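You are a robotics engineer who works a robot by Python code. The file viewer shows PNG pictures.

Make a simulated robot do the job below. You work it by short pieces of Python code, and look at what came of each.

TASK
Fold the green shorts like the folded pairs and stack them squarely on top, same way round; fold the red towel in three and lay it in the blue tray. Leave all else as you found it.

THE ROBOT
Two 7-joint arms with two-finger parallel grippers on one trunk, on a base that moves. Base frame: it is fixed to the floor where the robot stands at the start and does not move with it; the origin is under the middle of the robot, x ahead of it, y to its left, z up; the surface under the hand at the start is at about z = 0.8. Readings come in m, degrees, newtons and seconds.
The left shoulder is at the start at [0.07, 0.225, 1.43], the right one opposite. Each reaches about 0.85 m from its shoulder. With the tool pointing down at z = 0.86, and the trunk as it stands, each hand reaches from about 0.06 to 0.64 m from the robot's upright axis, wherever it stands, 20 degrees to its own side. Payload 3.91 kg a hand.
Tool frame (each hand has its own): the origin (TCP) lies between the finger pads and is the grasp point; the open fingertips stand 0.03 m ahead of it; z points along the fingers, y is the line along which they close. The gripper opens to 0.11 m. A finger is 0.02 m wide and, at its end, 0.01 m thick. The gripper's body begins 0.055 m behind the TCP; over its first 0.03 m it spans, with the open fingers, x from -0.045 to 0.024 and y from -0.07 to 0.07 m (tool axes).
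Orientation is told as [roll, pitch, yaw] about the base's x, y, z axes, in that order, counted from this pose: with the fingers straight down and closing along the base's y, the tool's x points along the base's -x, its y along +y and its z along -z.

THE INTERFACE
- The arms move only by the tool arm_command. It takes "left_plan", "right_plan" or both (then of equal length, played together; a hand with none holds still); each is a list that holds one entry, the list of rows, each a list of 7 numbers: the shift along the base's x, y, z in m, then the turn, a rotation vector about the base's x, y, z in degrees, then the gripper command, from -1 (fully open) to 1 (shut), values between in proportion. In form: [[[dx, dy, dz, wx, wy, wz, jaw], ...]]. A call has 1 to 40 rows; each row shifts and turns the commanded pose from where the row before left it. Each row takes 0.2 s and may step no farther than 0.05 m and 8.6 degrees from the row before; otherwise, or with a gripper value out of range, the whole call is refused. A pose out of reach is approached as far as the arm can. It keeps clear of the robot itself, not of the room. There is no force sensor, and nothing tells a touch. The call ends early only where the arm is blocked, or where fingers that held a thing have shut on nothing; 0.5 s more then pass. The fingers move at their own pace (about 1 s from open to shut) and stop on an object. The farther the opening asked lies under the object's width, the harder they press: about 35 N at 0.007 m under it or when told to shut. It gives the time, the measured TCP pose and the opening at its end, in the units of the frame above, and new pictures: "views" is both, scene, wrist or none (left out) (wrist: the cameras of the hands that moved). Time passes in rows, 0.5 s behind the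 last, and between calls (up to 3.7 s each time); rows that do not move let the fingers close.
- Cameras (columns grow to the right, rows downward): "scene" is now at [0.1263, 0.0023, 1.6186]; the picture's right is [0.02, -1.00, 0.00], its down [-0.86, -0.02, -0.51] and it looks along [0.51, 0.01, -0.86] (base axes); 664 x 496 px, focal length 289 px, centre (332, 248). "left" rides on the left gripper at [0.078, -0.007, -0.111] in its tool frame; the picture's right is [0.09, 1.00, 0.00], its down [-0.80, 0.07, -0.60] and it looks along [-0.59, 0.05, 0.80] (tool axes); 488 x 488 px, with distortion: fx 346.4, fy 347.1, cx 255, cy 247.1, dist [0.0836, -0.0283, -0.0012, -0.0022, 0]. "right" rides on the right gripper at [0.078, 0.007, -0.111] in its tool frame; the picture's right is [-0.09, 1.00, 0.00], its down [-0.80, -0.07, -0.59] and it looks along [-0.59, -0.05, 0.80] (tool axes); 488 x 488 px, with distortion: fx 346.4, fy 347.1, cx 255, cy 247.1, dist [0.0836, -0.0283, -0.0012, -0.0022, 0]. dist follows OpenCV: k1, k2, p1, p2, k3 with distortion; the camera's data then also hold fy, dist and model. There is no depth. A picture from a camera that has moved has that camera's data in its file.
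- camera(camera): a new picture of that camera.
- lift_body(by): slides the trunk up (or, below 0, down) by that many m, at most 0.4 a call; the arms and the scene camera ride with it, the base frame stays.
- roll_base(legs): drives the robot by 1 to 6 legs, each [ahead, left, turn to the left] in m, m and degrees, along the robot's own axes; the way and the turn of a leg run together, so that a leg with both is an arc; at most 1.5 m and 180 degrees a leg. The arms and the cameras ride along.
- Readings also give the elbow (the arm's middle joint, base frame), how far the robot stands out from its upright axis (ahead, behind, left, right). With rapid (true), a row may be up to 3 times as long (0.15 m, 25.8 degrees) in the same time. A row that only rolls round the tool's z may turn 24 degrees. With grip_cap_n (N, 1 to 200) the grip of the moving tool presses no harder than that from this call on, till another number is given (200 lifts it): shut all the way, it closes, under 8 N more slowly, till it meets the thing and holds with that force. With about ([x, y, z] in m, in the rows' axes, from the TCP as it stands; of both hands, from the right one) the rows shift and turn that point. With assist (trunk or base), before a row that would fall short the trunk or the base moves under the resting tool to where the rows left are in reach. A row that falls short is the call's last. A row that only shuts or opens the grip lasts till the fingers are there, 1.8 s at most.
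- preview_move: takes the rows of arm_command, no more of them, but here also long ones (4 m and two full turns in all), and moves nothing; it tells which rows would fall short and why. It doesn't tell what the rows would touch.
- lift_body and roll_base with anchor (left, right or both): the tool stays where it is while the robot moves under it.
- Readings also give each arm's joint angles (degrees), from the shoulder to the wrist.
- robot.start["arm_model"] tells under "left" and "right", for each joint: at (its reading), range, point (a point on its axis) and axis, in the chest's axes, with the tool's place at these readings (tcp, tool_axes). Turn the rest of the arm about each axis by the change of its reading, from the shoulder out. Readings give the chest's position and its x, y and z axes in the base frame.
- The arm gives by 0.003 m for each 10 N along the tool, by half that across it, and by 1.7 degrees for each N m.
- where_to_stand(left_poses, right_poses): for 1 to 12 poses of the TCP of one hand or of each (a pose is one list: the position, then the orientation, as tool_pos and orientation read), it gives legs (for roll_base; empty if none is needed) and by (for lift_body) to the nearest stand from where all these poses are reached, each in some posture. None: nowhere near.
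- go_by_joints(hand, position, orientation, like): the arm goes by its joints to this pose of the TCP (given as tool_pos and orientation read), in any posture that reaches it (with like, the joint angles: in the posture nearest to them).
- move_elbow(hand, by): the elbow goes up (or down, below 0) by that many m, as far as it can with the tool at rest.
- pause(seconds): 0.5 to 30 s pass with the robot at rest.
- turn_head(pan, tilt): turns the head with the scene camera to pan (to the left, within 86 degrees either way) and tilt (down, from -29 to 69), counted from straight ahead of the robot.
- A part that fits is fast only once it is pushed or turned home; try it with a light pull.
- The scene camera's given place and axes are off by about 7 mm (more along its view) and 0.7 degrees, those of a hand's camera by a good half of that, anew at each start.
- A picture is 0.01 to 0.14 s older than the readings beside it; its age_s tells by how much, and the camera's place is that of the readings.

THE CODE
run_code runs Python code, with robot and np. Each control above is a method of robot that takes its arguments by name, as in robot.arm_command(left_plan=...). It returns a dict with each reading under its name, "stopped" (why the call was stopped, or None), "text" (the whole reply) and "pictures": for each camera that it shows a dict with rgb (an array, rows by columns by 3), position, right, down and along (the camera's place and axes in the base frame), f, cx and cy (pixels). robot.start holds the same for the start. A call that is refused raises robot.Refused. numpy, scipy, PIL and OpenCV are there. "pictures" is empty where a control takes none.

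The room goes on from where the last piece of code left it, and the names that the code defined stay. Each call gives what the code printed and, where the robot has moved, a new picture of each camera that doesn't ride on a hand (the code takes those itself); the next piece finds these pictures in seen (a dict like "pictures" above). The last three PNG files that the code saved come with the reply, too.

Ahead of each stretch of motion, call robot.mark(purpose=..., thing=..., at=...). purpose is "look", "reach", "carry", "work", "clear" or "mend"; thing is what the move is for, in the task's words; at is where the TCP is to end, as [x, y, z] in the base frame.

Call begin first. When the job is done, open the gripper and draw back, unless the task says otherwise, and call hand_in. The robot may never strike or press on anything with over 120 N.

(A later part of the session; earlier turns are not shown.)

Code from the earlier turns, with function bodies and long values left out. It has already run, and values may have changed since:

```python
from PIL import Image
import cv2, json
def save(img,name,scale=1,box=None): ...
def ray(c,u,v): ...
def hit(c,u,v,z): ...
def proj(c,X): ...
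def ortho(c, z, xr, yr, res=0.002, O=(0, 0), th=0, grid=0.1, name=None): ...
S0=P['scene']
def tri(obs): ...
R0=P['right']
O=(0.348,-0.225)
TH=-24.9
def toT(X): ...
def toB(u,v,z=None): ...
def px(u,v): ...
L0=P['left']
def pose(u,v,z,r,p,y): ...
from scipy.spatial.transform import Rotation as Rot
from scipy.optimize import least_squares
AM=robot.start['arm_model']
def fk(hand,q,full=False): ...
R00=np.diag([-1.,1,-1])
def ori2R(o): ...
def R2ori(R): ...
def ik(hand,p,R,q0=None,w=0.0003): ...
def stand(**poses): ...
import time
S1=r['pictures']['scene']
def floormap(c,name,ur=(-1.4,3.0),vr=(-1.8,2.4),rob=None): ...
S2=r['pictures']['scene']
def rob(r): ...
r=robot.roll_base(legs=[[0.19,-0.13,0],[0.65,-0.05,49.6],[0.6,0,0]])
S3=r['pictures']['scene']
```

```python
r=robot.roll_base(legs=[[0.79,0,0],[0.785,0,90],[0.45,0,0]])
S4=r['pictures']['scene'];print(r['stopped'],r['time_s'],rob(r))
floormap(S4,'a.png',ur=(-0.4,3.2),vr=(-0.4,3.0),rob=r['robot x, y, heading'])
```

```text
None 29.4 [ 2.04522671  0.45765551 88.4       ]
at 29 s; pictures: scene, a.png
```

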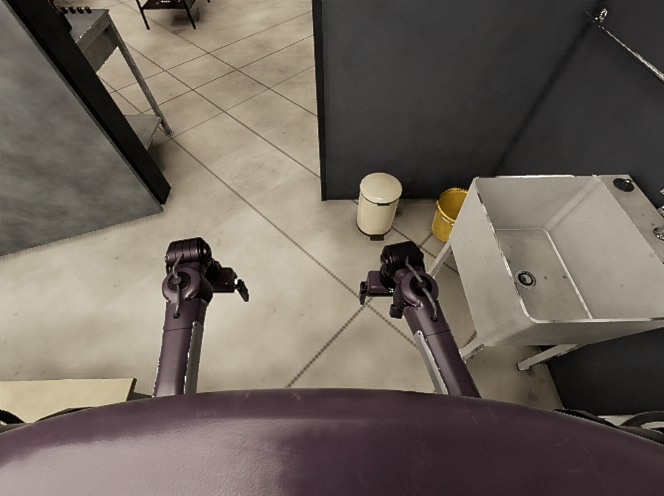

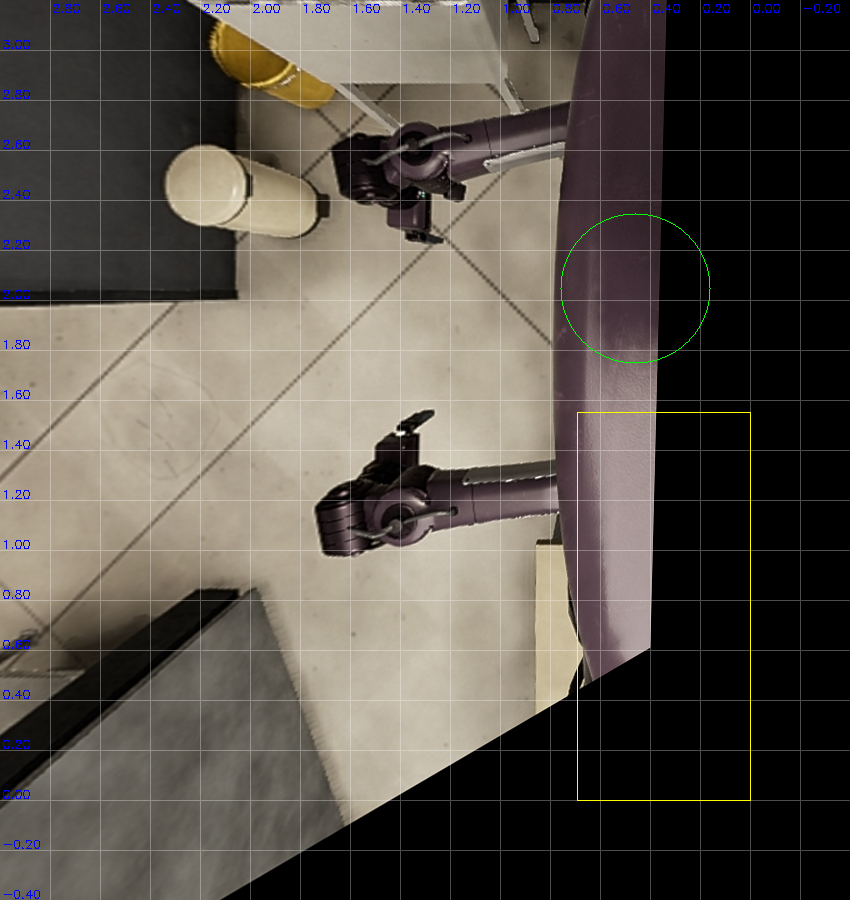

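```python
print('corner',toT(hit(S4,136,378.5,0.8)))
def Rz(a): return Rot.from_euler('z',a,degrees=True).as_matrix()
def Rx(a): return Rot.from_euler('x',a,degrees=True).as_matrix()
def Ry(a): return Rot.from_euler('y',a,degrees=True).as_matrix()
# tool orientation in the table frame: yaw, forward lean (fingers point ahead), side roll
def Rtool(yaw,lean=0,roll=0): return Rz(yaw)@Rx(roll)@Ry(-lean)@R00
def segd(a,b,c,d):
    s=np.linspace(0,1,12)[:,None];A=a+(b-a)*s;B=c+(d-c)*s
    return np.linalg.norm(A[:,None]-B[None],axis=2).min()
def chain(hand,q):
    p,R,pts=fk(hand,q,True);return [pts[1],pts[3],pts[4],pts[5],p-0.07*R[:,2],p]
def evalpath(st,cz,path,verbose=False):
    # st=(u,v,heading); path: list of dict hand->(pos,R) in the table frame
    Rb=Rz(st[2]);c=np.array([st[0],st[1],cz]);q={'left':None,'right':None};worst=0;cl=9;out=[]
    for wp in path:
        ch={}
        for h,(p,R) in wp.items():
            q[h],e=ik(h,Rb.T@(np.array(p)-c),Rb.T@R,q[h]);worst=max(worst,e);ch[h]=chain(h,q[h])
            if verbose: print(h,np.round(p,3),np.round(q[h]),round(e,4),'elbow',np.round(ch[h][1]+[0,0,cz],2))
        if len(ch)==2:
            d=min(segd(ch['left'][i],ch['left'][i+1],ch['right'][j],ch['right'][j+1]) for i in range(5) for j in range(5));cl=min(cl,d)
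            if verbose: print('   clear',round(d,3))
    return round(worst,4),round(cl,3)
def fold1path(far,near,lean=25):
    path=[]
    for a in (0,90,180):
        ca,sa=np.cos(np.radians(a)),np.sin(np.radians(a))
        path.append({far:([1.165+0.19*ca,0.14,0.83+0.15*sa],Rtool(-90,lean)),near:([1.165+0.3*ca,0.545,0.83+0.22*sa],Rtool(-90,0))})
    return path
t=time.time()
for far,near,hs,us in (('right','left',(-90,-70,-50),(0.8,0.9,1.0,1.1)),('left','right',(-90,-110,-130),(1.1,1.2,1.3,1.4))):
    for h in hs:
        for u in us:
            print(far,h,u,[evalpath((u,v,h),1.25,fold1path(far,near)) for v in (0.82,0.88)])
print(time.time()-t)
```

```text
corner [1.53683927 0.72359072]
right -90 0.8 [(np.float64(0.3309), np.float64(0.16)), (np.float64(0.3557), np.float64(0.14))]
right -90 0.9 [(np.float64(0.2528), np.float64(0.122)), (np.float64(0.28), np.float64(0.107))]
right -90 1.0 [(np.float64(0.1785), np.float64(0.1)), (np.float64(0.2086), np.float64(0.108))]
right -90 1.1 [(np.float64(0.1091), np.float64(0.066)), (np.float64(0.1426), np.float64(0.084))]
right -70 0.8 [(np.float64(0.2339), np.float64(0.172)), (np.float64(0.259), np.float64(0.14))]
right -70 0.9 [(np.float64(0.1575), np.float64(0.151)), (np.float64(0.1856), np.float64(0.088))]
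right -70 1.0 [(np.float64(0.1074), np.float64(0.079)), (np.float64(0.1184), np.float64(0.068))]
right -70 1.1 [(np.float64(0.1102), np.float64(0.071)), (np.float64(0.1077), np.float64(0.058))]
right -50 0.8 [(np.float64(0.153), np.float64(0.178)), (np.float64(0.1812), np.float64(0.133))]
right -50 0.9 [(np.float64(0.1093), np.float64(0.115)), (np.float64(0.1124), np.float64(0.098))]
right -50 1.0 [(np.float64(0.1093), np.float64(0.046)), (np.float64(0.0996), np.float64(0.064))]
right -50 1.1 [(np.float64(0.1063), np.float64(0.032)), (np.float64(0.115), np.float64(0.044))]
left -90 1.1 [(np.float64(0.1112), np.float64(0.014)), (np.float64(0.124), np.float64(0.073))]
left -90 1.2 [(np.float64(0.1074), np.float64(0.002)), (np.float64(0.1236), np.float64(0.065))]
left -90 1.3 [(np.float64(0.1564), np.float64(0.015)), (np.float64(0.1876), np.float64(0.112))]
left -90 1.4 [(np.float64(0.2294), np.float64(0.071)), (np.float64(0.2575), np.float64(0.107))]
left -110 1.1 [(np.float64(0.1522), np.float64(0.041)), (np.float64(0.174), np.float64(0.061))]
left -110 1.2 [(np.float64(0.1104), np.float64(0.009)), (np.float64(0.1057), np.float64(0.023))]
left -110 1.3 [(np.float64(0.1083), np.float64(0.013)), (np.float64(0.1099), np.float64(0.005))]
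left -110 1.4 [(np.float64(0.1349), np.float64(0.055)), (np.float64(0.1643), np.float64(0.036))]
left -130 1.1 [(np.float64(0.17), np.float64(0.063)), (np.float64(0.2001), np.float64(0.086))]
left -130 1.2 [(np.float64(0.1042), np.float64(0.058)), (np.float64(0.1345), np.float64(0.06))]
left -130 1.3 [(np.float64(0.1089), np.float64(0.006)), (np.float64(0.0984), np.float64(0.021))]
left -130 1.4 [(np.float64(0.1096), np.float64(0.053)), (np.float64(0.1002), np.float64(0.039))]
50.469016313552856
at 29 s; pictures: none, as the robot has not moved
```

```python
def fkj(hand,q):
    m=AM[hand];R=np.eye(3);t=np.zeros(3);ps=[];axs=[]
    for i in range(7):
        a=_ax[hand][i];p=_pt[hand][i]
        ps.append(R@p+t);axs.append(R@a)
        th=np.radians(q[i]-m['at'][i]);K=_K[hand][i]
        Ri=np.eye(3)+np.sin(th)*K+(1-np.cos(th))*K@K
        t=R@(p-Ri@p)+t;R=R@Ri
    P_=R@np.array(m['tcp'])+t;Rt=R@np.array(m['tool_axes']).T
    ps=np.array(ps);axs=np.array(axs)
    return P_,Rt,np.vstack([np.cross(axs,P_-ps).T,0.3*axs.T])
_ax={h:[np.array(a)/np.linalg.norm(a) for a in AM[h]['axis']] for h in AM}
_pt={h:[np.array(a) for a in AM[h]['point']] for h in AM}
_K={h:[np.array([[0,-a[2],a[1]],[a[2],0,-a[0]],[-a[1],a[0],0]]) for a in _ax[h]] for h in AM}
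def ik(hand,p,R,q0=None,w=0.001):
    m=AM[hand];rg=np.array(m['range']);q0=np.array(m['at'] if q0 is None else q0,float)
    def f(q):
        P_,Rt,J=fkj(hand,q);return np.r_[P_-p,0.3*cv2.Rodrigues(Rt@R.T)[0][:,0],w*np.radians(q-q0)]
    def jac(q): return np.vstack([fkj(hand,q)[2],w*np.eye(7)])*np.pi/180
    s=least_squares(f,np.clip(q0,rg[:,0]+3,rg[:,1]-3),jac=jac,bounds=(rg[:,0]+2,rg[:,1]-2),x_scale=50,max_nfev=40,ftol=1e-4)
    return s.x,np.linalg.norm(s.fun[:6])
t=time.time()
ys=np.arange(0.5,-0.21,-0.05)
for cz,z,lean in ((1.28,0.83,0),(1.28,0.83,25),(1.18,0.83,25),(1.28,1.0,0),(1.28,1.0,25)):
    print('chest',cz,'z',z,'lean',lean,'(left arm; columns y from 0.5 to -0.2)')
    for x in np.arange(0.85,0.1,-0.05):
        print('%.2f '%x+''.join('#' if ik('left',np.array([x,y,z-cz]),Rtool(0,lean))[1]<0.002 else '.' for y in ys))
print(time.time()-t)
```

```text
chest 1.28 z 0.83 lean 0 (left arm; columns y from 0.5 to -0.2)
0.85 ...............
0.80 ...............
0.75 ...............
0.70 ...............
0.65 ..########.....
0.60 ############...
0.55 #############..
0.50 #############..
0.45 ##############.
0.40 ##############.
0.35 ##############.
0.30 ###############
0.25 ###############
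0.20 ###############
0.15 ###############
chest 1.28 z 0.83 lean 25 (left arm; columns y from 0.5 to -0.2)
0.85 ...............
0.80 ...............
0.75 ...............
0.70 .##########....
0.65 ############...
0.60 #############..
0.55 ##############.
0.50 ###############
0.45 ###############
0.40 ###############
0.35 ###############
0.30 ###############
0.25 ###############
0.20 ##....#########
0.15 ##....#########
chest 1.18 z 0.83 lean 25 (left arm; columns y from 0.5 to -0.2)
0.85 ...............
0.80 ...............
0.75 ..########.....
0.70 ############...
0.65 #############..
0.60 ##############.
0.55 ##############.
0.50 ###############
0.45 ###############
0.40 ###############
0.35 ###############
0.30 #####..########
0.25 ####.....######
0.20 ###......######
0.15 .........##...#
chest 1.28 z 1.0 lean 0 (left arm; columns y from 0.5 to -0.2)
0.85 ...............
0.80 ...............
0.75 ...............
0.70 ...######......
0.65 ############...
0.60 ####.....###...
0.55 #..........#...
0.50 ...............
0.45 ...............
0.40 ...............
0.35 ...............
0.30 ...............
0.25 ...............
0.20 ...............
0.15 ...............
chest 1.28 z 1.0 lean 25 (left arm; columns y from 0.5 to -0.2)
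0.85 ...............
0.80 .....##........
0.75 .##########....
0.70 #############..
0.65 #############..
0.60 ##############.
0.55 ##############.
0.50 ###############
0.45 ###############
0.40 ###############
0.35 #####...#######
0.30 .##......##...#
0.25 ...............
0.20 ...............
0.15 ...............
21.224395036697388
at 29 s; pictures: none, as the robot has not moved
```

```python
def twist(a,b):
    # leg from pose a to pose b (u,v,heading) as one arc
    d=Rz(-a[2])[:2,:2]@(np.array(b[:2])-np.array(a[:2]));th=np.radians((b[2]-a[2]+180)%360-180)
    if abs(th)<1e-4: return [float(d[0]),float(d[1]),0.0]
    M=np.array([[np.sin(th),-(1-np.cos(th))],[1-np.cos(th),np.sin(th)]])/th
    x=np.linalg.solve(M,d);return [float(x[0]),float(x[1]),float(np.degrees(th))]
a=rob(r);w1=(2.05,0.72,88.4);w2=(1.55,1.22,180);w3=(1.02,1.26,275)
legs=[twist(a,w1),twist(w1,w2),twist(w2,w3)];print(np.round(legs,3))
r=robot.roll_base(legs=legs)
S5=r['pictures']['scene'];print(r['stopped'],r['time_s'],rob(r))
R5=robot.camera(camera='right')['pictures']['right'];L5=robot.camera(camera='left')['pictures']['left']
save(S5['rgb'],'a.png',2.2,(100,60,664,330))
ortho(S5,0.8,(0.3,1.7),(-0.1,0.85),0.0013,O=O,th=TH,name='b.png')
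save(np.hstack([L5['rgb'],R5['rgb']]),'c.png',1.3)
```

```text
[[ 2.62e-01  3.00e-03  0.00e+00]
 [ 7.88e-01  1.10e-02  9.16e+01]
 [ 3.69e-01 -4.70e-01  9.50e+01]]
None 40.6 [  1.03903481   1.25701824 -86.7       ]
at 41 s; pictures: scene, a.png, b.png, c.png
```

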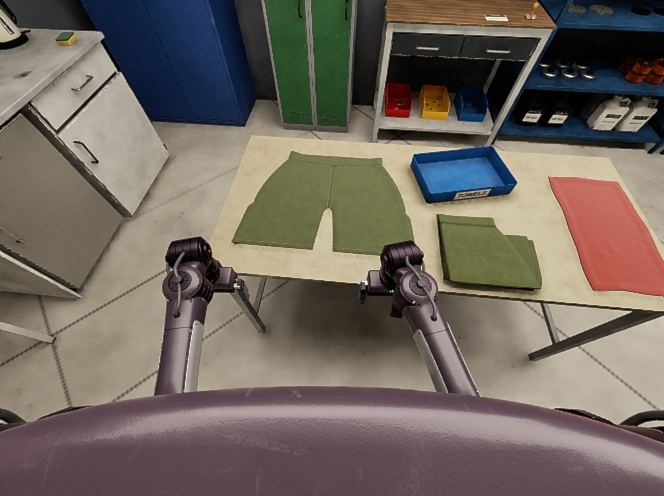

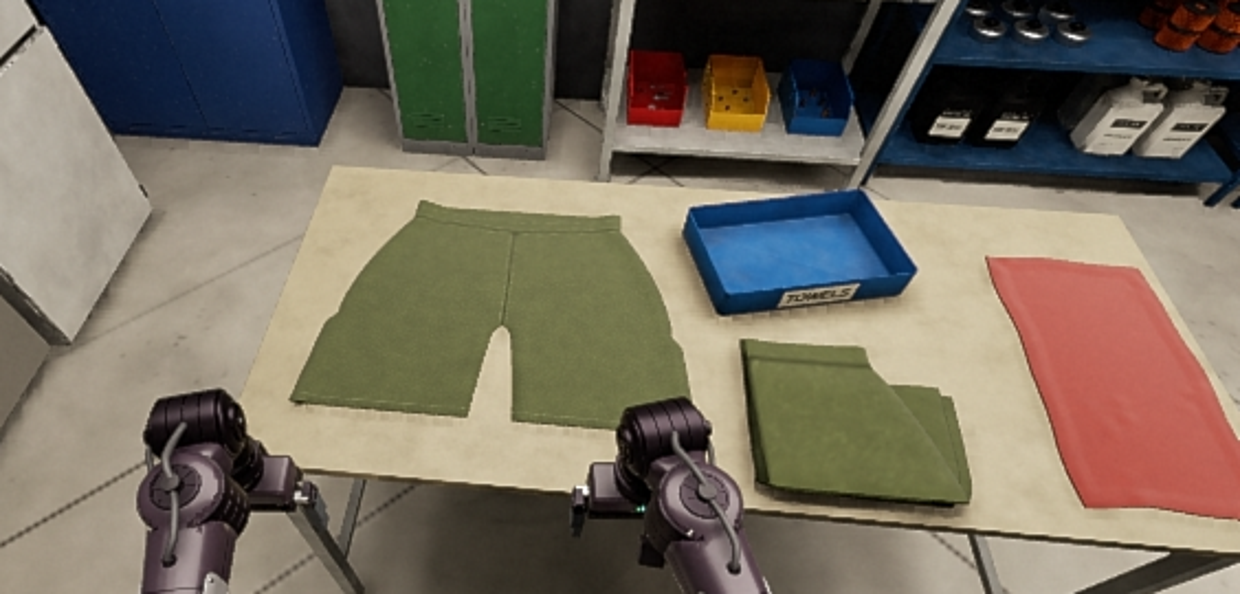

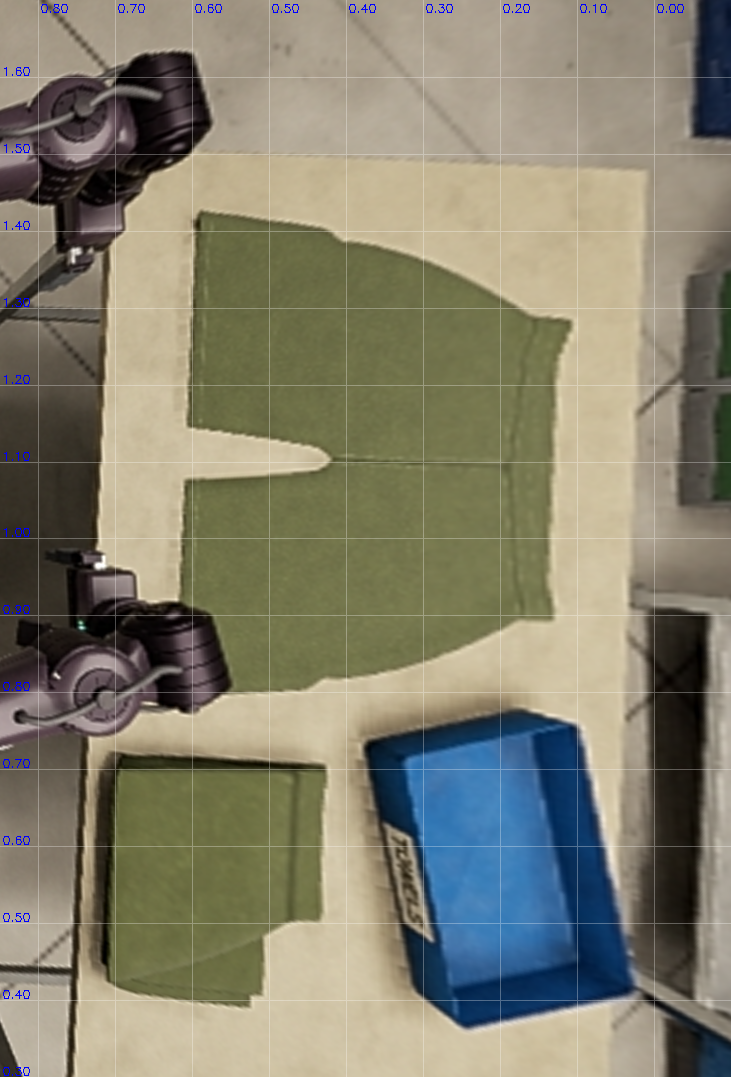

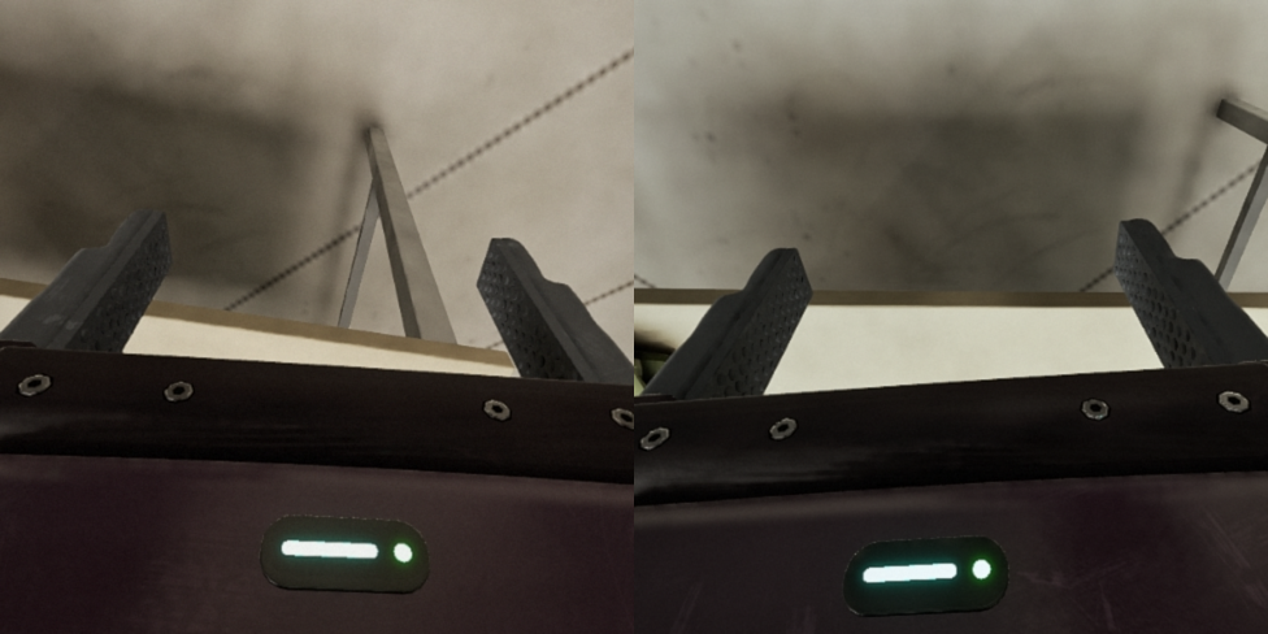

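```python
save(S5['rgb'],'a.png',8,(425,200,555,305))
save(S5['rgb'],'b.png',5,(215,125,435,275))
save(S5['rgb'],'c.png',4.5,(400,125,664,325))
```

```text
at 41 s; pictures: a.png, b.png, c.png
```

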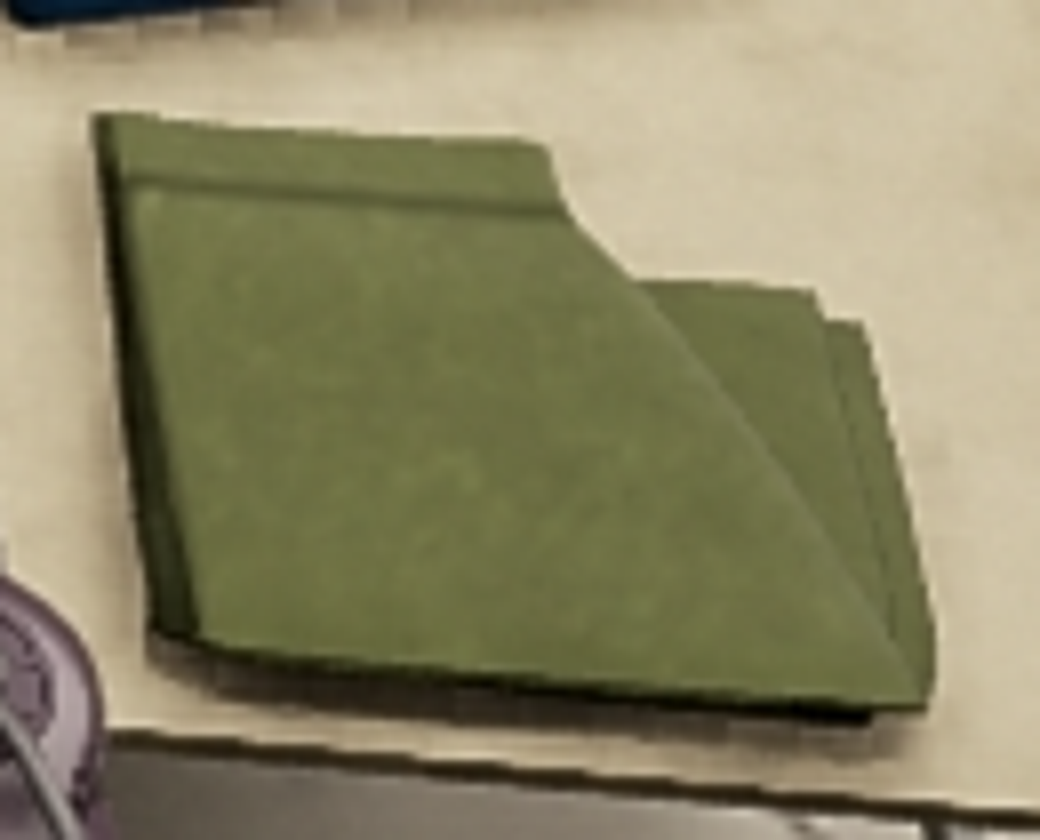

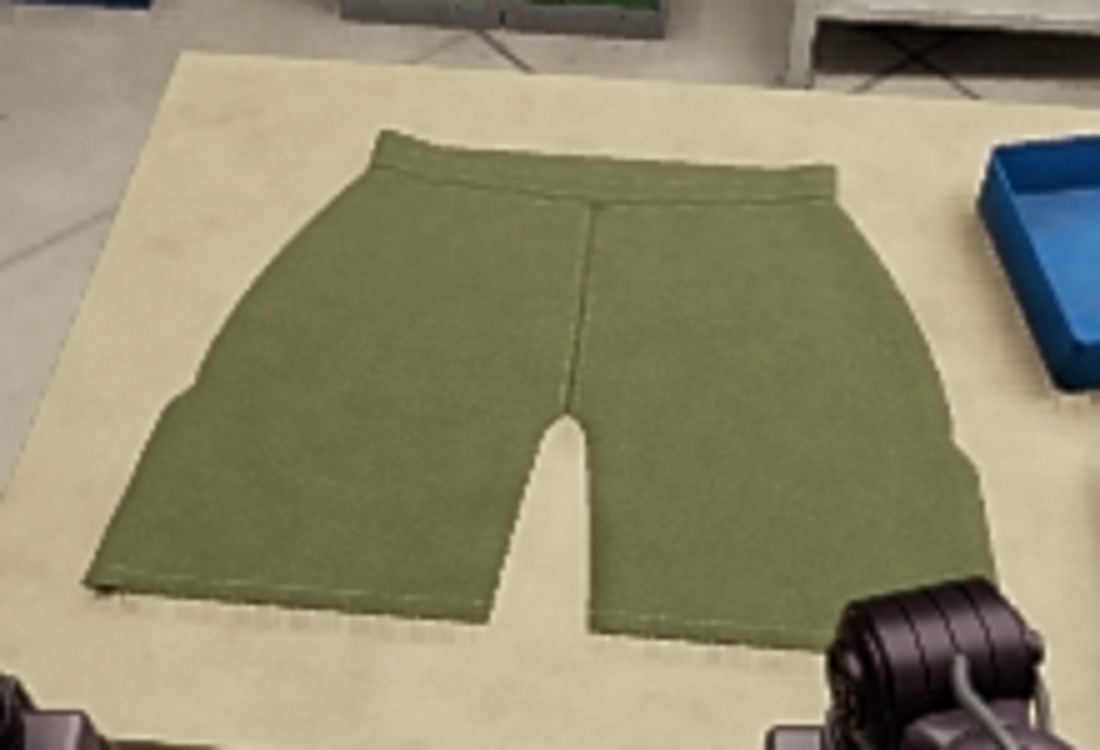

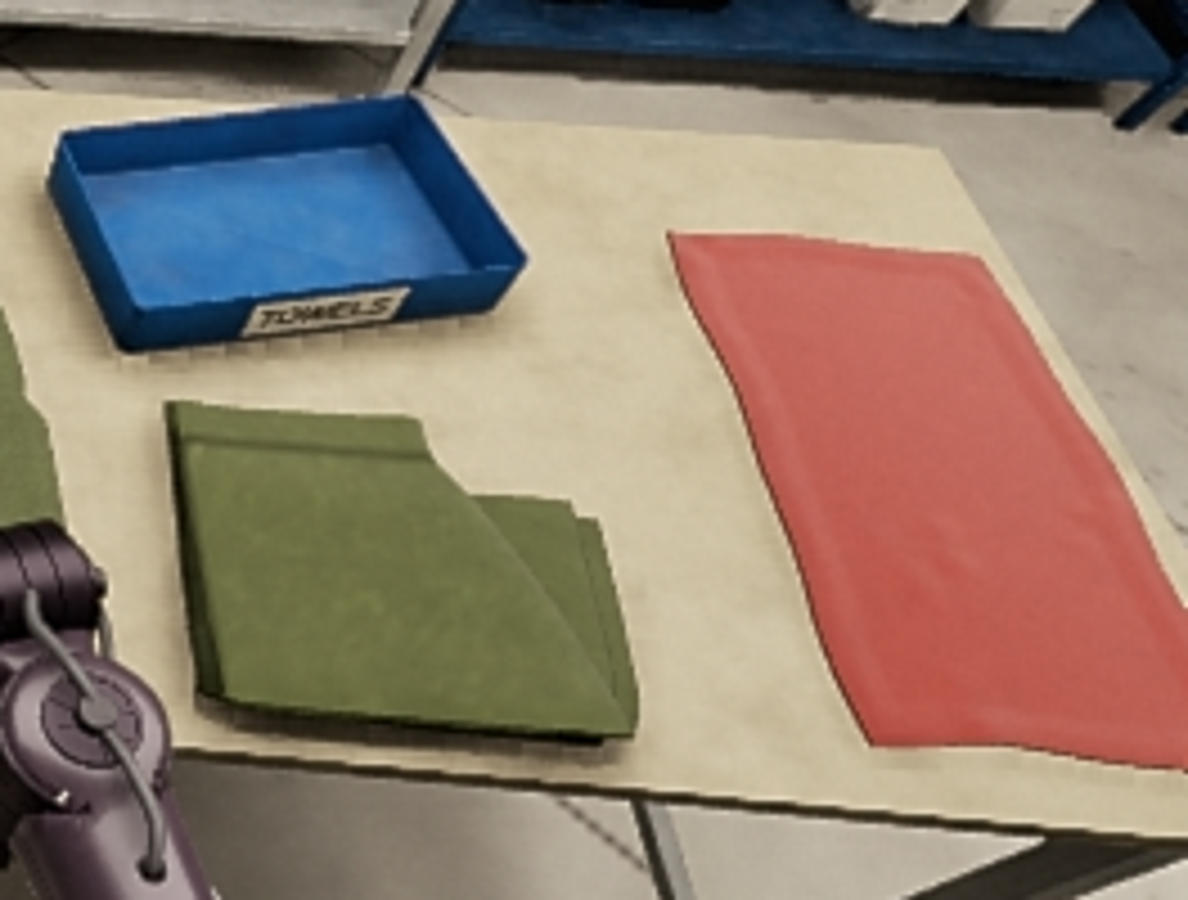

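```python
from scipy.ndimage import map_coordinates
def edgepts(c,p0,p1,inside,n=15,w=4):
    # subpixel points of the light table top's border between pixels p0,p1; inside: a pixel on the top
    img=c['rgb'].astype(float);f=(img[...,0]+img[...,1])/2-img[...,2]+0.25*img.mean(2)
    p0=np.array(p0,float);p1=np.array(p1,float);d=p1-p0;t=d/np.linalg.norm(d);nn=np.array([-t[1],t[0]])
    if nn@(np.array(inside)-p0)>0: nn=-nn
    out=[];s=np.arange(-w,w+.01,0.1)
    for a in np.linspace(0,1,n):
        pr=0
        for k in (-2,-1,0,1,2):
            q=p0+a*d+k*t+s[:,None]*nn;pr=pr+map_coordinates(f,[q[:,1],q[:,0]],order=1)
        g=pr[:-12]-pr[12:];i=np.argmax(g);m=g>0.8*g[i];m&=np.abs(np.arange(len(g))-i)<12
        out.append(p0+a*d+nn*np.average((s[:-12]+0.6)[m],weights=g[m]))
    return np.array(out)+0.5
E=[]  # (image, edge, points); edges: u0,uL,v0,vW
def addE(nm,c,e,p0,p1,ins,**k):
    p=edgepts(c,p0,p1,ins,**k);vx=np.linalg.svd(p-p.mean(0))[2];res=(p-p.mean(0))@vx[1]
    print(nm,e,'rms',res.std().round(2));E.append((nm,e,p))
addE('S0',S0,'u0',(228,243),(392,321),(350,200))
addE('S0',S0,'v0',(444,245),(503,72),(350,200))
addE('S0',S0,'vW',(225,233),(285,159.5),(350,200),n=8)
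addE('S0',S0,'vW',(330,105),(380,44),(350,200),n=8)
addE('S0',S0,'uL',(390,40),(500,65),(350,200))
addE('S5',S5,'v0',(256,136),(405,142),(400,220))
addE('S5',S5,'v0',(530,151.5),(602,157),(400,220),n=8)
addE('S5',S5,'uL',(249,140),(213,232),(400,220))
addE('S5',S5,'u0',(611,162),(660,238),(400,220),w=3)
addE('S5',S5,'vW',(245,273),(355,282),(400,220),n=8)
addE('S5',S5,'vW',(445,291),(655,310),(400,220))
addE('S3',S3,'uL',(15,218),(190,217),(150,240))
addE('S1',S1,'v0',(146,106),(252,285),(100,180))
addE('R0',R0,'v0',(85,20),(77,215),(200,200))
addE('R0',R0,'u0',(100,12),(480,165),(200,200),w=6)
addE('R5',R5,'vW',(20,234),(90,234.5),(250,270),n=5)
addE('R5',R5,'vW',(150,234.5),(365,236),(250,270))
addE('L5',L5,'vW',(130,244),(365,270),(250,275))
print(S0['position'],S5['position'])
IM=dict(S0=S0,S1=S1,S2=S2,S3=S3,S5=S5,R0=R0,L0=L0,R5=R5,L5=L5)
vis=[]
for nm in ('S0','S5'):
    im=cv2.resize(IM[nm]['rgb'],None,fx=2,fy=2,interpolation=cv2.INTER_CUBIC)
    for n,e,p in E:
        if n==nm:
            for x in p: cv2.circle(im,tuple(np.round(x*2-0.5).astype(int)),1,(255,0,255),-1)
    vis.append(im[:680])
Image.fromarray(np.vstack(vis)).save('a.png')
```

```text
S0 u0 rms 0.04
S0 v0 rms 0.09
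S0 vW rms 0.16
S0 vW rms 0.06
S0 uL rms 0.08
S5 v0 rms 1.13
S5 v0 rms 0.09
S5 uL rms 0.06
S5 u0 rms 0.95
S5 vW rms 0.14
S5 vW rms 0.14
S3 uL rms 0.12
S1 v0 rms 0.11
R0 v0 rms 0.28
R0 u0 rms 1.08
R5 vW rms 0.51
R5 vW rms 0.15
L5 vW rms 2.11
[0.1263 0.0023 1.6186] [1.7743 0.3547 1.6211]
at 41 s; pictures: a.png
```

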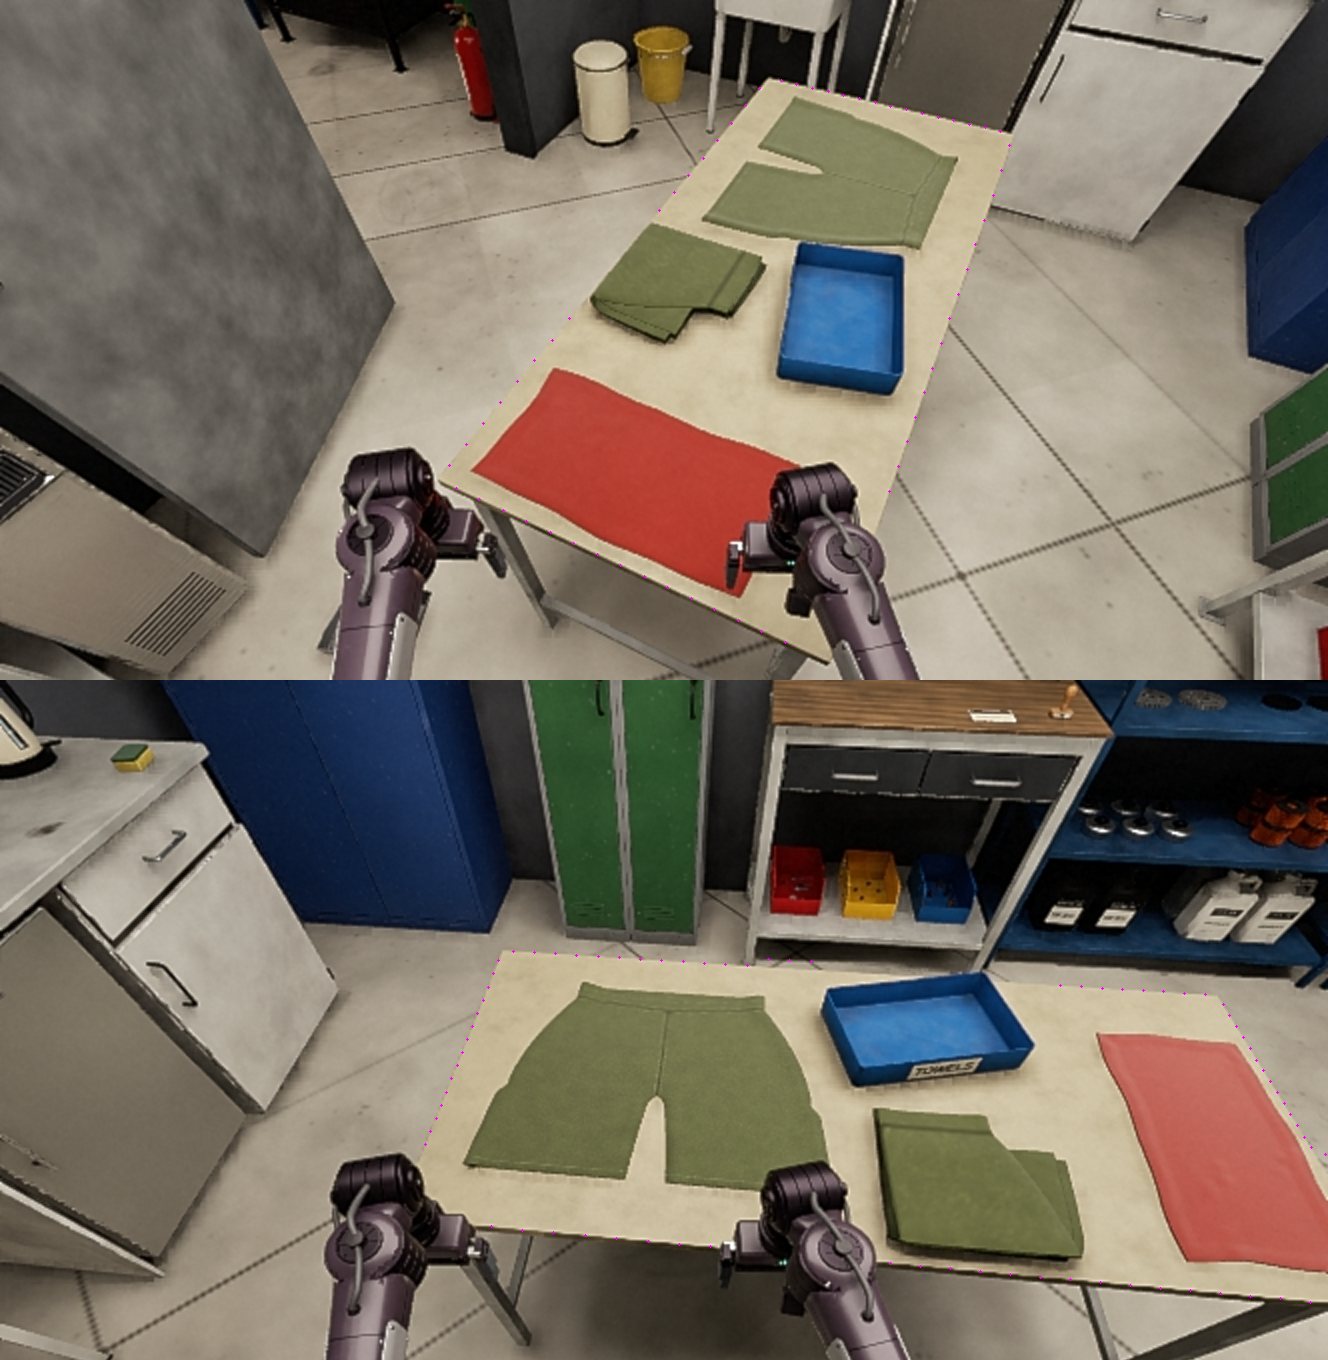

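```python
def corr(c,e):
    # apply a mount error (rotation vector, shift; camera axes)
    A=np.array([c['right'],c['down'],c['along']]).T;U,_,V=np.linalg.svd(A);A=U@V
    B=A@Rot.from_rotvec(e[:3]).as_matrix();d=dict(c)
    d['right'],d['down'],d['along']=B.T;d['position']=np.array(c['position'])+A@e[3:6];return d
def inT(c,fr):
    # camera in the table frame; fr=(Ox,Oy,heading)
    R=Rz(-fr[2]);d=dict(c)
    for k in('right','down','along'): d[k]=R@np.array(c[k])
    d['position']=R@(np.array(c['position'])-[fr[0],fr[1],0]);return d
grp=dict(S0=0,S1=0,R0=0,L0=0,S5=1,R5=1,L5=1,S3=2)
flo=[(('S0',624.5,179),('S5',245,126.5)),(('S0',566,120.5),('S5',130.5,216.5)),(('S0',603,309),('S5',375,142.5)),(('S0',629,283),('S5',347.5,132.5))]
def unpack(x): return dict(S=x[0:6],R=x[6:12],L=x[12:18]),x[18:27].reshape(3,3),x[27],x[28],x[29]
def resid(x):
    e,fr,z,L,W=unpack(x);out=[];C={n:inT(corr(IM[n],e[n[0]]),fr[grp[n]]) for n in grp}
    for n,ed,p in E:
        if n=='S5' and ed=='u0': continue
        for q in p:
            X=hit(C[n],q[0],q[1],z);d={'u0':X[0],'uL':X[0]-L,'v0':X[1],'vW':X[1]-W}[ed]
            out.append(d/np.linalg.norm(X-C[n]['position'])*C[n]['f']/(0.5 if n[0]=='S' else 1.5))
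    for a,b in flo: out+=list((hit(C[a[0]],a[1],a[2],0)-hit(C[b[0]],b[1],b[2],0))[:2]/0.015)
    out+=list(e['S'][:3]/np.radians(0.5))+list(e['S'][3:]/0.005)
    for k in 'RL': out+=list(e[k][:3]/np.radians(0.3))+list(e[k][3:]/0.003)
    out+=list((fr[2]-[O[0],O[1],TH])/[0.05,0.05,2])
    return np.array(out)
x0=np.r_[np.zeros(18),[O[0],O[1],TH]*3,0.8,1.55,0.69]
sol=least_squares(resid,x0,loss='soft_l1',x_scale='jac')
e,fr,zt,TL,TW=unpack(sol.x);cov=np.linalg.inv(sol.jac.T@sol.jac)
for k in e: print(k,np.degrees(e[k][:3]).round(2),e[k][3:].round(4))
print(fr,zt,TL,TW,np.sqrt(np.diag(cov))[27:],np.sqrt(np.mean(sol.fun**2)))
print(np.round(sol.fun[-29:],1))
```

```text
S [-0.34 -0.47 -0.32] [ 0.009   0.0015 -0.0015]
R [ 0.09  0.09 -0.03] [ 0.0015 -0.0023 -0.0006]
L [-0.06  0.    2.59] [-0.0001  0.0009 -0.    ]
[[  0.34365362  -0.23001827 -24.68402568]
 [  0.33696037  -0.12896104 -27.02370699]
 [  0.35444052  -0.22785368 -24.03765012]] 0.7970723389985189 1.5301959077024212 0.6875666497554294 [0.00328588 0.01030347 0.00411476] 3.1207968739113037
[  0.1   0.2   0.7 -43.4  -0.7   1.1  -0.5  -0.4  -0.7  -0.9  -0.6   1.8
   0.3  -0.3   0.3   0.3  -0.1   0.5  -0.8  -0.2  -0.2   0.    8.6  -0.
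   0.3  -0.    0.1  -0.1   0.4]
at 41 s; pictures: none, as the robot has not moved
```

```python
E=[x for x in E if x[0]!='L5'];flo=[flo[0],flo[2],flo[3]]
sol=least_squares(resid,x0,loss='soft_l1',x_scale='jac')
e,fr,zt,TL,TW=unpack(sol.x);cov=np.linalg.inv(sol.jac.T@sol.jac)
for k in e: print(k,np.degrees(e[k][:3]).round(2),e[k][3:].round(4))
print(fr,zt,TL,TW,np.sqrt(np.diag(cov))[27:],np.sqrt(np.mean(sol.fun**2)))
ES=e['S'].copy()
C0=inT(corr(S0,ES),fr[0]);C5=inT(corr(S5,ES),fr[1])
O=tuple(fr[1][:2]);TH=fr[1][2];print('robot',rob(r))
def top(cT,z,ur,vr,res,name=None,grid=0.05):
    # top view as the robot sees it: up = -v, left = +u
    us=np.arange(ur[1],ur[0],-res);vs=np.arange(vr[0],vr[1],res)
    V,U=np.meshgrid(vs,us,indexing='ij')
    uv=(proj(cT,np.stack([U,V,np.full_like(U,z)],-1))-0.5).astype(np.float32)
    im=cv2.remap(np.ascontiguousarray(cT['rgb']),uv[...,0],uv[...,1],cv2.INTER_CUBIC)
    if grid:
        o=im.copy();gu=np.arange(np.ceil(ur[0]/grid)*grid,ur[1],grid);gv=np.arange(np.ceil(vr[0]/grid)*grid,vr[1],grid)
        for u in gu: q=int(round((ur[1]-u)/res));cv2.line(o,(q,0),(q,im.shape[0]),(255,255,255),1)
        for v in gv: q=int(round((v-vr[0])/res));cv2.line(o,(0,q),(im.shape[1],q),(255,255,255),1)
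        im=cv2.addWeighted(o,0.25,im,0.75,0)
        for u in gu: cv2.putText(im,'%.2f'%u,(int(round((ur[1]-u)/res))+2,12),0,0.4,(0,0,255),1)
        for v in gv: cv2.putText(im,'%.2f'%v,(2,int(round((v-vr[0])/res))-2),0,0.4,(0,0,255),1)
    if name: Image.fromarray(im).save(name)
    return im
top(C5,zt+0.005,(0.75,1.56),(0.0,0.72),0.0007,'a.png')
top(C0,zt+0.005,(0.75,1.56),(0.0,0.72),0.0007,'b.png')
pairs=dict(stack_waist_seam=((280+806/8,95+266/8),(425+110/8,200+115/8)),stack_waist_side=((280+670/8,95+488/8),(425+545/8,200+143/8)),
 stack_fold_seam=((280+365/8,95+132/8),(425+200/8,200+640/8)),stack_fold_side=((280+135/8,95+430/8),(425+915/8,200+700/8)),stack_hem_side=((280+460/8,95+580/8),(425+815/8,200+290/8)),
 tray_rim_a=((200+598/3,20+303/3),(400+135/4.5,125+308/4.5)),tray_rim_b=((200+756/3,20+320/3),(400+62/4.5,125+130/4.5)),tray_rim_c=((200+753/3,20+500/3),(400+412/4.5,125+95/4.5)),tray_rim_d=((200+567/3,20+473/3),(400+526/4.5,125+262/4.5)))
for k,(a,b) in pairs.items():
    X,er=tri([(C0,*a),(C5,*b)]);print(k,X.round(3),er)
```

```text
S [-0.32 -0.29 -0.08] [ 0.0069  0.0005 -0.0028]
R [0.07 0.01 0.17] [ 0.0011 -0.002  -0.0011]
L [ 0. -0.  0.] [ 0.  0. -0.]
[[  0.34325011  -0.23018149 -24.96125626]
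 [  0.33188406  -0.12333971 -27.31088471]
 [  0.35425698  -0.22780958 -24.31444185]] 0.7971197732963015 1.5345422361706875 0.6891712425788269 [0.00357279 0.01099053 0.00445238] 1.2984770323572448
robot [  1.04620117   1.21667913 -84.28911529]
stack_waist_seam [0.748 0.404 0.824] [array([-0.1,  0. ]), array([-0. , -0.1])]
stack_waist_side [0.56  0.401 0.824] [array([-0.1,  0. ]), array([-0. , -0.1])]
stack_fold_seam [0.74  0.663 0.828] [array([-0.2,  0. ]), array([-0.2, -0.2])]
stack_fold_side [0.476 0.659 0.826] [array([-0.6,  0.1]), array([-0.6, -0.6])]
stack_hem_side [0.46  0.468 0.821] [array([-0.1,  0. ]), array([-0. , -0.1])]
tray_rim_a [0.782 0.339 0.857] [array([ 0.1, -0.1]), array([0.1, 0.1])]
tray_rim_b [0.831 0.135 0.863] [array([-0.4,  0.3]), array([-0.1, -0.4])]
tray_rim_c [0.516 0.055 0.859] [array([-0.2,  0.1]), array([-0.1, -0.2])]
tray_rim_d [0.463 0.262 0.859] [array([ 0.7, -0.3]), array([0.4, 0.6])]
at 41 s; pictures: a.png, b.png
```

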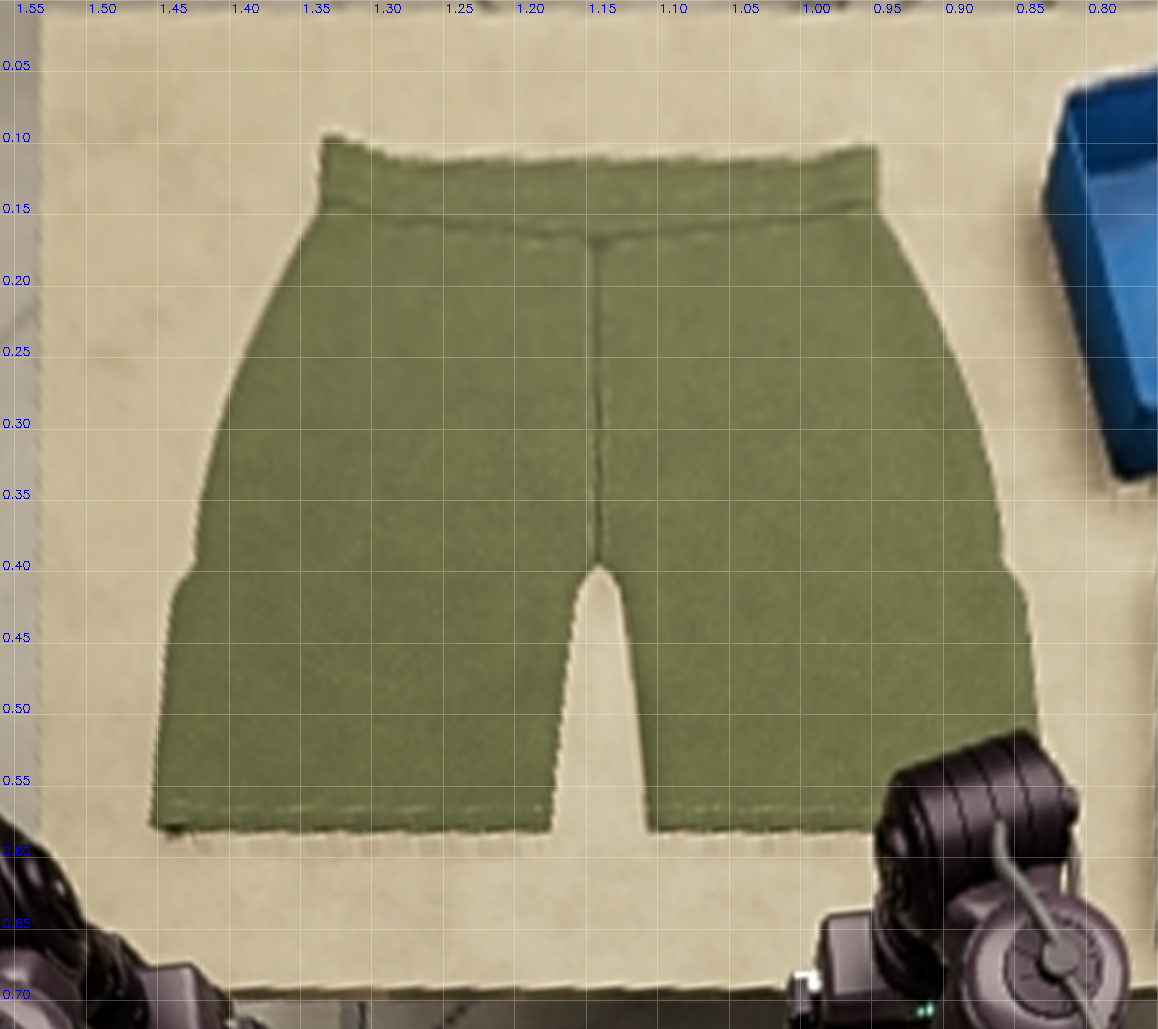

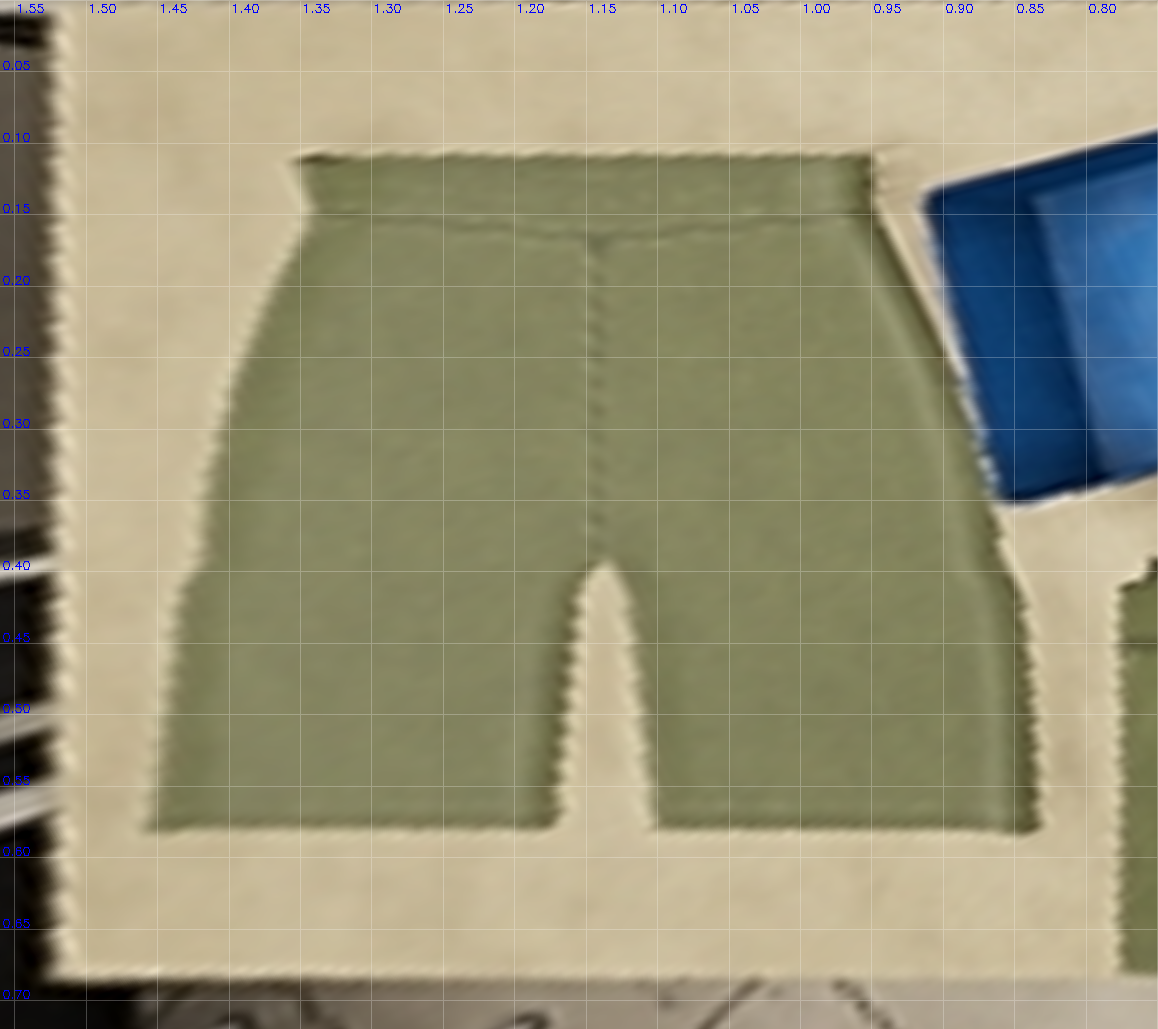

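```python
ZT=0.797;UC=1.142
def tip2tcp(p,R): return np.array(p,float)-0.03*R[:,2]
def W(u,v,h,R): return (tip2tcp([u,v,ZT+h],R),R)
# Rtool(yaw=-90,lean,roll): roll>0 makes the fingers point to +u
print(Rtool(-90,0,30)[:,2],Rtool(-90,25,0)[:,2])
def plan1(B,l1=22,l2=10,rollend=30):
    A=[{'right':W(1.317,0.135,0.0,Rtool(-90,l1)),'left':W(1.432,0.55,0.0,Rtool(-90,l2))},
       {'right':W(1.287,0.135,0.0,Rtool(-90,l1)),'left':W(1.402,0.55,0.0,Rtool(-90,l2))},
       {'right':W(UC+B/2,0.135,0.085,Rtool(-90,l1+5)),'left':W(UC+B/2,0.55,0.16,Rtool(-90,32))}]
    Bp=[{'right':W(UC-B/2,0.135,0.085,Rtool(-90,l1+5)),'left':W(UC-B/2,0.55,0.16,Rtool(-90,32))},
       {'right':W(0.997,0.135,0.02,Rtool(-90,l1,rollend)),'left':W(0.882,0.55,0.02,Rtool(-90,15,rollend))}]
    return A,Bp
for B in (0.2,0.26):
  A,Bp=plan1(B)
  for cz in (1.25,1.3):
    for h in (-70,-60,-50):
        for u in (1.05,1.11,1.17):
            print(B,cz,h,u,[tuple(map(float,evalpath((u,v,h),cz,A)+evalpath((u-B,v,h),cz,Bp))) for v in (0.82,0.86)])
```

```text
[ 5.00000000e-01  1.11022302e-16 -8.66025404e-01] [ 9.38401050e-17 -4.22618262e-01 -9.06307787e-01]
0.2 1.25 -70 1.05 [(0.038, 0.241, 0.038, 0.054), (0.0558, 0.246, 0.0156, 0.067)]
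0.2 1.25 -70 1.11 [(0.0184, 0.222, 0.0304, 0.044), (0.0234, 0.228, 0.0163, 0.052)]
0.2 1.25 -70 1.17 [(0.0, 0.205, 0.0233, 0.051), (0.0001, 0.194, 0.0096, 0.056)]
0.2 1.25 -60 1.05 [(0.007, 0.251, 0.015, 0.039), (0.0215, 0.244, 0.0014, 0.041)]
0.2 1.25 -60 1.11 [(0.0001, 0.231, 0.0165, 0.049), (0.0, 0.217, 0.0006, 0.052)]
0.2 1.25 -60 1.17 [(0.0, 0.207, 0.0193, 0.068), (0.0, 0.189, 0.0311, 0.067)]
0.2 1.25 -50 1.05 [(0.0, 0.251, 0.001, 0.04), (0.0, 0.236, 0.0, 0.047)]
0.2 1.25 -50 1.11 [(0.0, 0.232, 0.002, 0.072), (0.0, 0.213, 0.0088, 0.065)]
0.2 1.25 -50 1.17 [(0.0, 0.203, 0.0358, 0.097), (0.0, 0.183, 0.0527, 0.094)]
0.2 1.3 -70 1.05 [(0.0493, 0.264, 0.0095, 0.083), (0.0734, 0.259, 0.0001, 0.118)]
0.2 1.3 -70 1.11 [(0.0162, 0.249, 0.0001, 0.058), (0.0415, 0.238, 0.0, 0.084)]
0.2 1.3 -70 1.17 [(0.0, 0.209, 0.0, 0.051), (0.0127, 0.215, 0.0087, 0.078)]
0.2 1.3 -60 1.05 [(0.0159, 0.272, 0.0, 0.061), (0.0396, 0.258, 0.0, 0.075)]
0.2 1.3 -60 1.11 [(0.0, 0.233, 0.0, 0.058), (0.0081, 0.214, 0.0, 0.072)]
0.2 1.3 -60 1.17 [(0.0, 0.207, 0.0184, 0.071), (0.0, 0.195, 0.0325, 0.081)]
0.2 1.3 -50 1.05 [(0.0, 0.252, 0.0, 0.055), (0.0067, 0.219, 0.0, 0.062)]
0.2 1.3 -50 1.11 [(0.0, 0.231, 0.0, 0.073), (0.0, 0.217, 0.0106, 0.077)]
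0.2 1.3 -50 1.17 [(0.0, 0.203, 0.0366, 0.097), (0.0, 0.186, 0.0535, 0.1)]
0.26 1.25 -70 1.05 [(0.0431, 0.25, 0.0431, 0.1), (0.0558, 0.253, 0.0138, 0.13)]
0.26 1.25 -70 1.11 [(0.0299, 0.224, 0.0299, 0.054), (0.0234, 0.237, 0.0156, 0.063)]
0.26 1.25 -70 1.17 [(0.0042, 0.213, 0.0304, 0.044), (0.0001, 0.206, 0.0163, 0.053)]
0.26 1.25 -60 1.05 [(0.0131, 0.254, 0.0131, 0.075), (0.0215, 0.256, 0.0, 0.072)]
0.26 1.25 -60 1.11 [(0.0001, 0.239, 0.015, 0.039), (0.0, 0.227, 0.0014, 0.041)]
0.26 1.25 -60 1.17 [(0.0, 0.22, 0.0165, 0.049), (0.0, 0.203, 0.0006, 0.052)]
0.26 1.25 -50 1.05 [(0.0, 0.257, 0.0, 0.053), (0.0, 0.244, 0.0, 0.048)]
0.26 1.25 -50 1.11 [(0.0, 0.242, 0.001, 0.041), (0.0, 0.224, 0.0, 0.047)]
0.26 1.25 -50 1.17 [(0.0, 0.219, 0.002, 0.072), (0.0, 0.199, 0.0088, 0.065)]
0.26 1.3 -70 1.05 [(0.0493, 0.27, 0.0254, 0.146), (0.0734, 0.269, 0.0116, 0.203)]
0.26 1.3 -70 1.11 [(0.0162, 0.256, 0.0025, 0.082), (0.0415, 0.247, 0.0, 0.111)]
0.26 1.3 -70 1.17 [(0.0, 0.221, 0.0, 0.059), (0.0127, 0.227, 0.0, 0.083)]
0.26 1.3 -60 1.05 [(0.0159, 0.278, 0.0, 0.098), (0.0396, 0.265, 0.0, 0.113)]
0.26 1.3 -60 1.11 [(0.0, 0.242, 0.0, 0.061), (0.0081, 0.224, 0.0, 0.074)]
0.26 1.3 -60 1.17 [(0.0, 0.22, 0.0, 0.056), (0.0, 0.208, 0.0, 0.071)]
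0.26 1.3 -50 1.05 [(0.0, 0.258, 0.0, 0.075), (0.0067, 0.226, 0.0, 0.078)]
0.26 1.3 -50 1.11 [(0.0, 0.241, 0.0, 0.055), (0.0, 0.228, 0.0, 0.063)]
0.26 1.3 -50 1.17 [(0.0, 0.218, 0.0, 0.072), (0.0, 0.202, 0.0106, 0.078)]
at 41 s; pictures: none, as the robot has not moved
```

```python
RB=r
def poseT(p,R):
    pb=toB(p[0],p[1],p[2]);return list(map(float,pb))+list(map(float,R2ori(Rz(TH)@R)))
def stand(**poses):
    q=robot.where_to_stand(**poses)
    if q['legs'] is None: print(None);return
    x,y,h=RB['robot x, y, heading']
    for a,l,t in q['legs']:
        c,s=np.cos(np.radians(h)),np.sin(np.radians(h));x+=a*c-l*s;y+=a*s+l*c;h+=t
    print(q['legs'],q['by'],'table frame',np.round(toT([x,y]),3),round(h-TH,1))
for v in (0.3,0.22,0.15,0.1,0.05,0.0,-0.05):
    print(v,end=' ');stand(left_poses=[poseT([1.2,v,0.84],Rtool(-90))],right_poses=[poseT([0.8,v,0.84],Rtool(-90))])
A,Bp=plan1(0.22)
for Q in (A,Bp):
    stand(left_poses=[poseT(*w['left']) for w in Q],right_poses=[poseT(*w['right']) for w in Q])
```

```text
0.3 [[0.45, 0.0, 0.0]] -0.1 table frame [1.091 0.769] -84.3
0.22 [[0.525, -0.075, 0.0]] -0.1 table frame [1.024 0.687] -84.3
0.15 [[0.525, 0.0, 0.0]] -0.3 table frame [1.098 0.694] -84.3
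0.1 [[0.525, -0.15, 0.0]] -0.4 table frame [0.949 0.679] -84.3
0.05 [[0.525, -0.15, 0.0]] -0.4 table frame [0.949 0.679] -84.3
0.0 None
-0.05 None
[[0.45, 0.0, 0.0], [0.0, 0.0, 60.0]] -0.1 table frame [1.091 0.769] -24.3
[[0.45, -0.375, 0.0], [0.0, 0.0, 30.0]] -0.1 table frame [0.718 0.732] -54.3
at 41 s; pictures: scene
```

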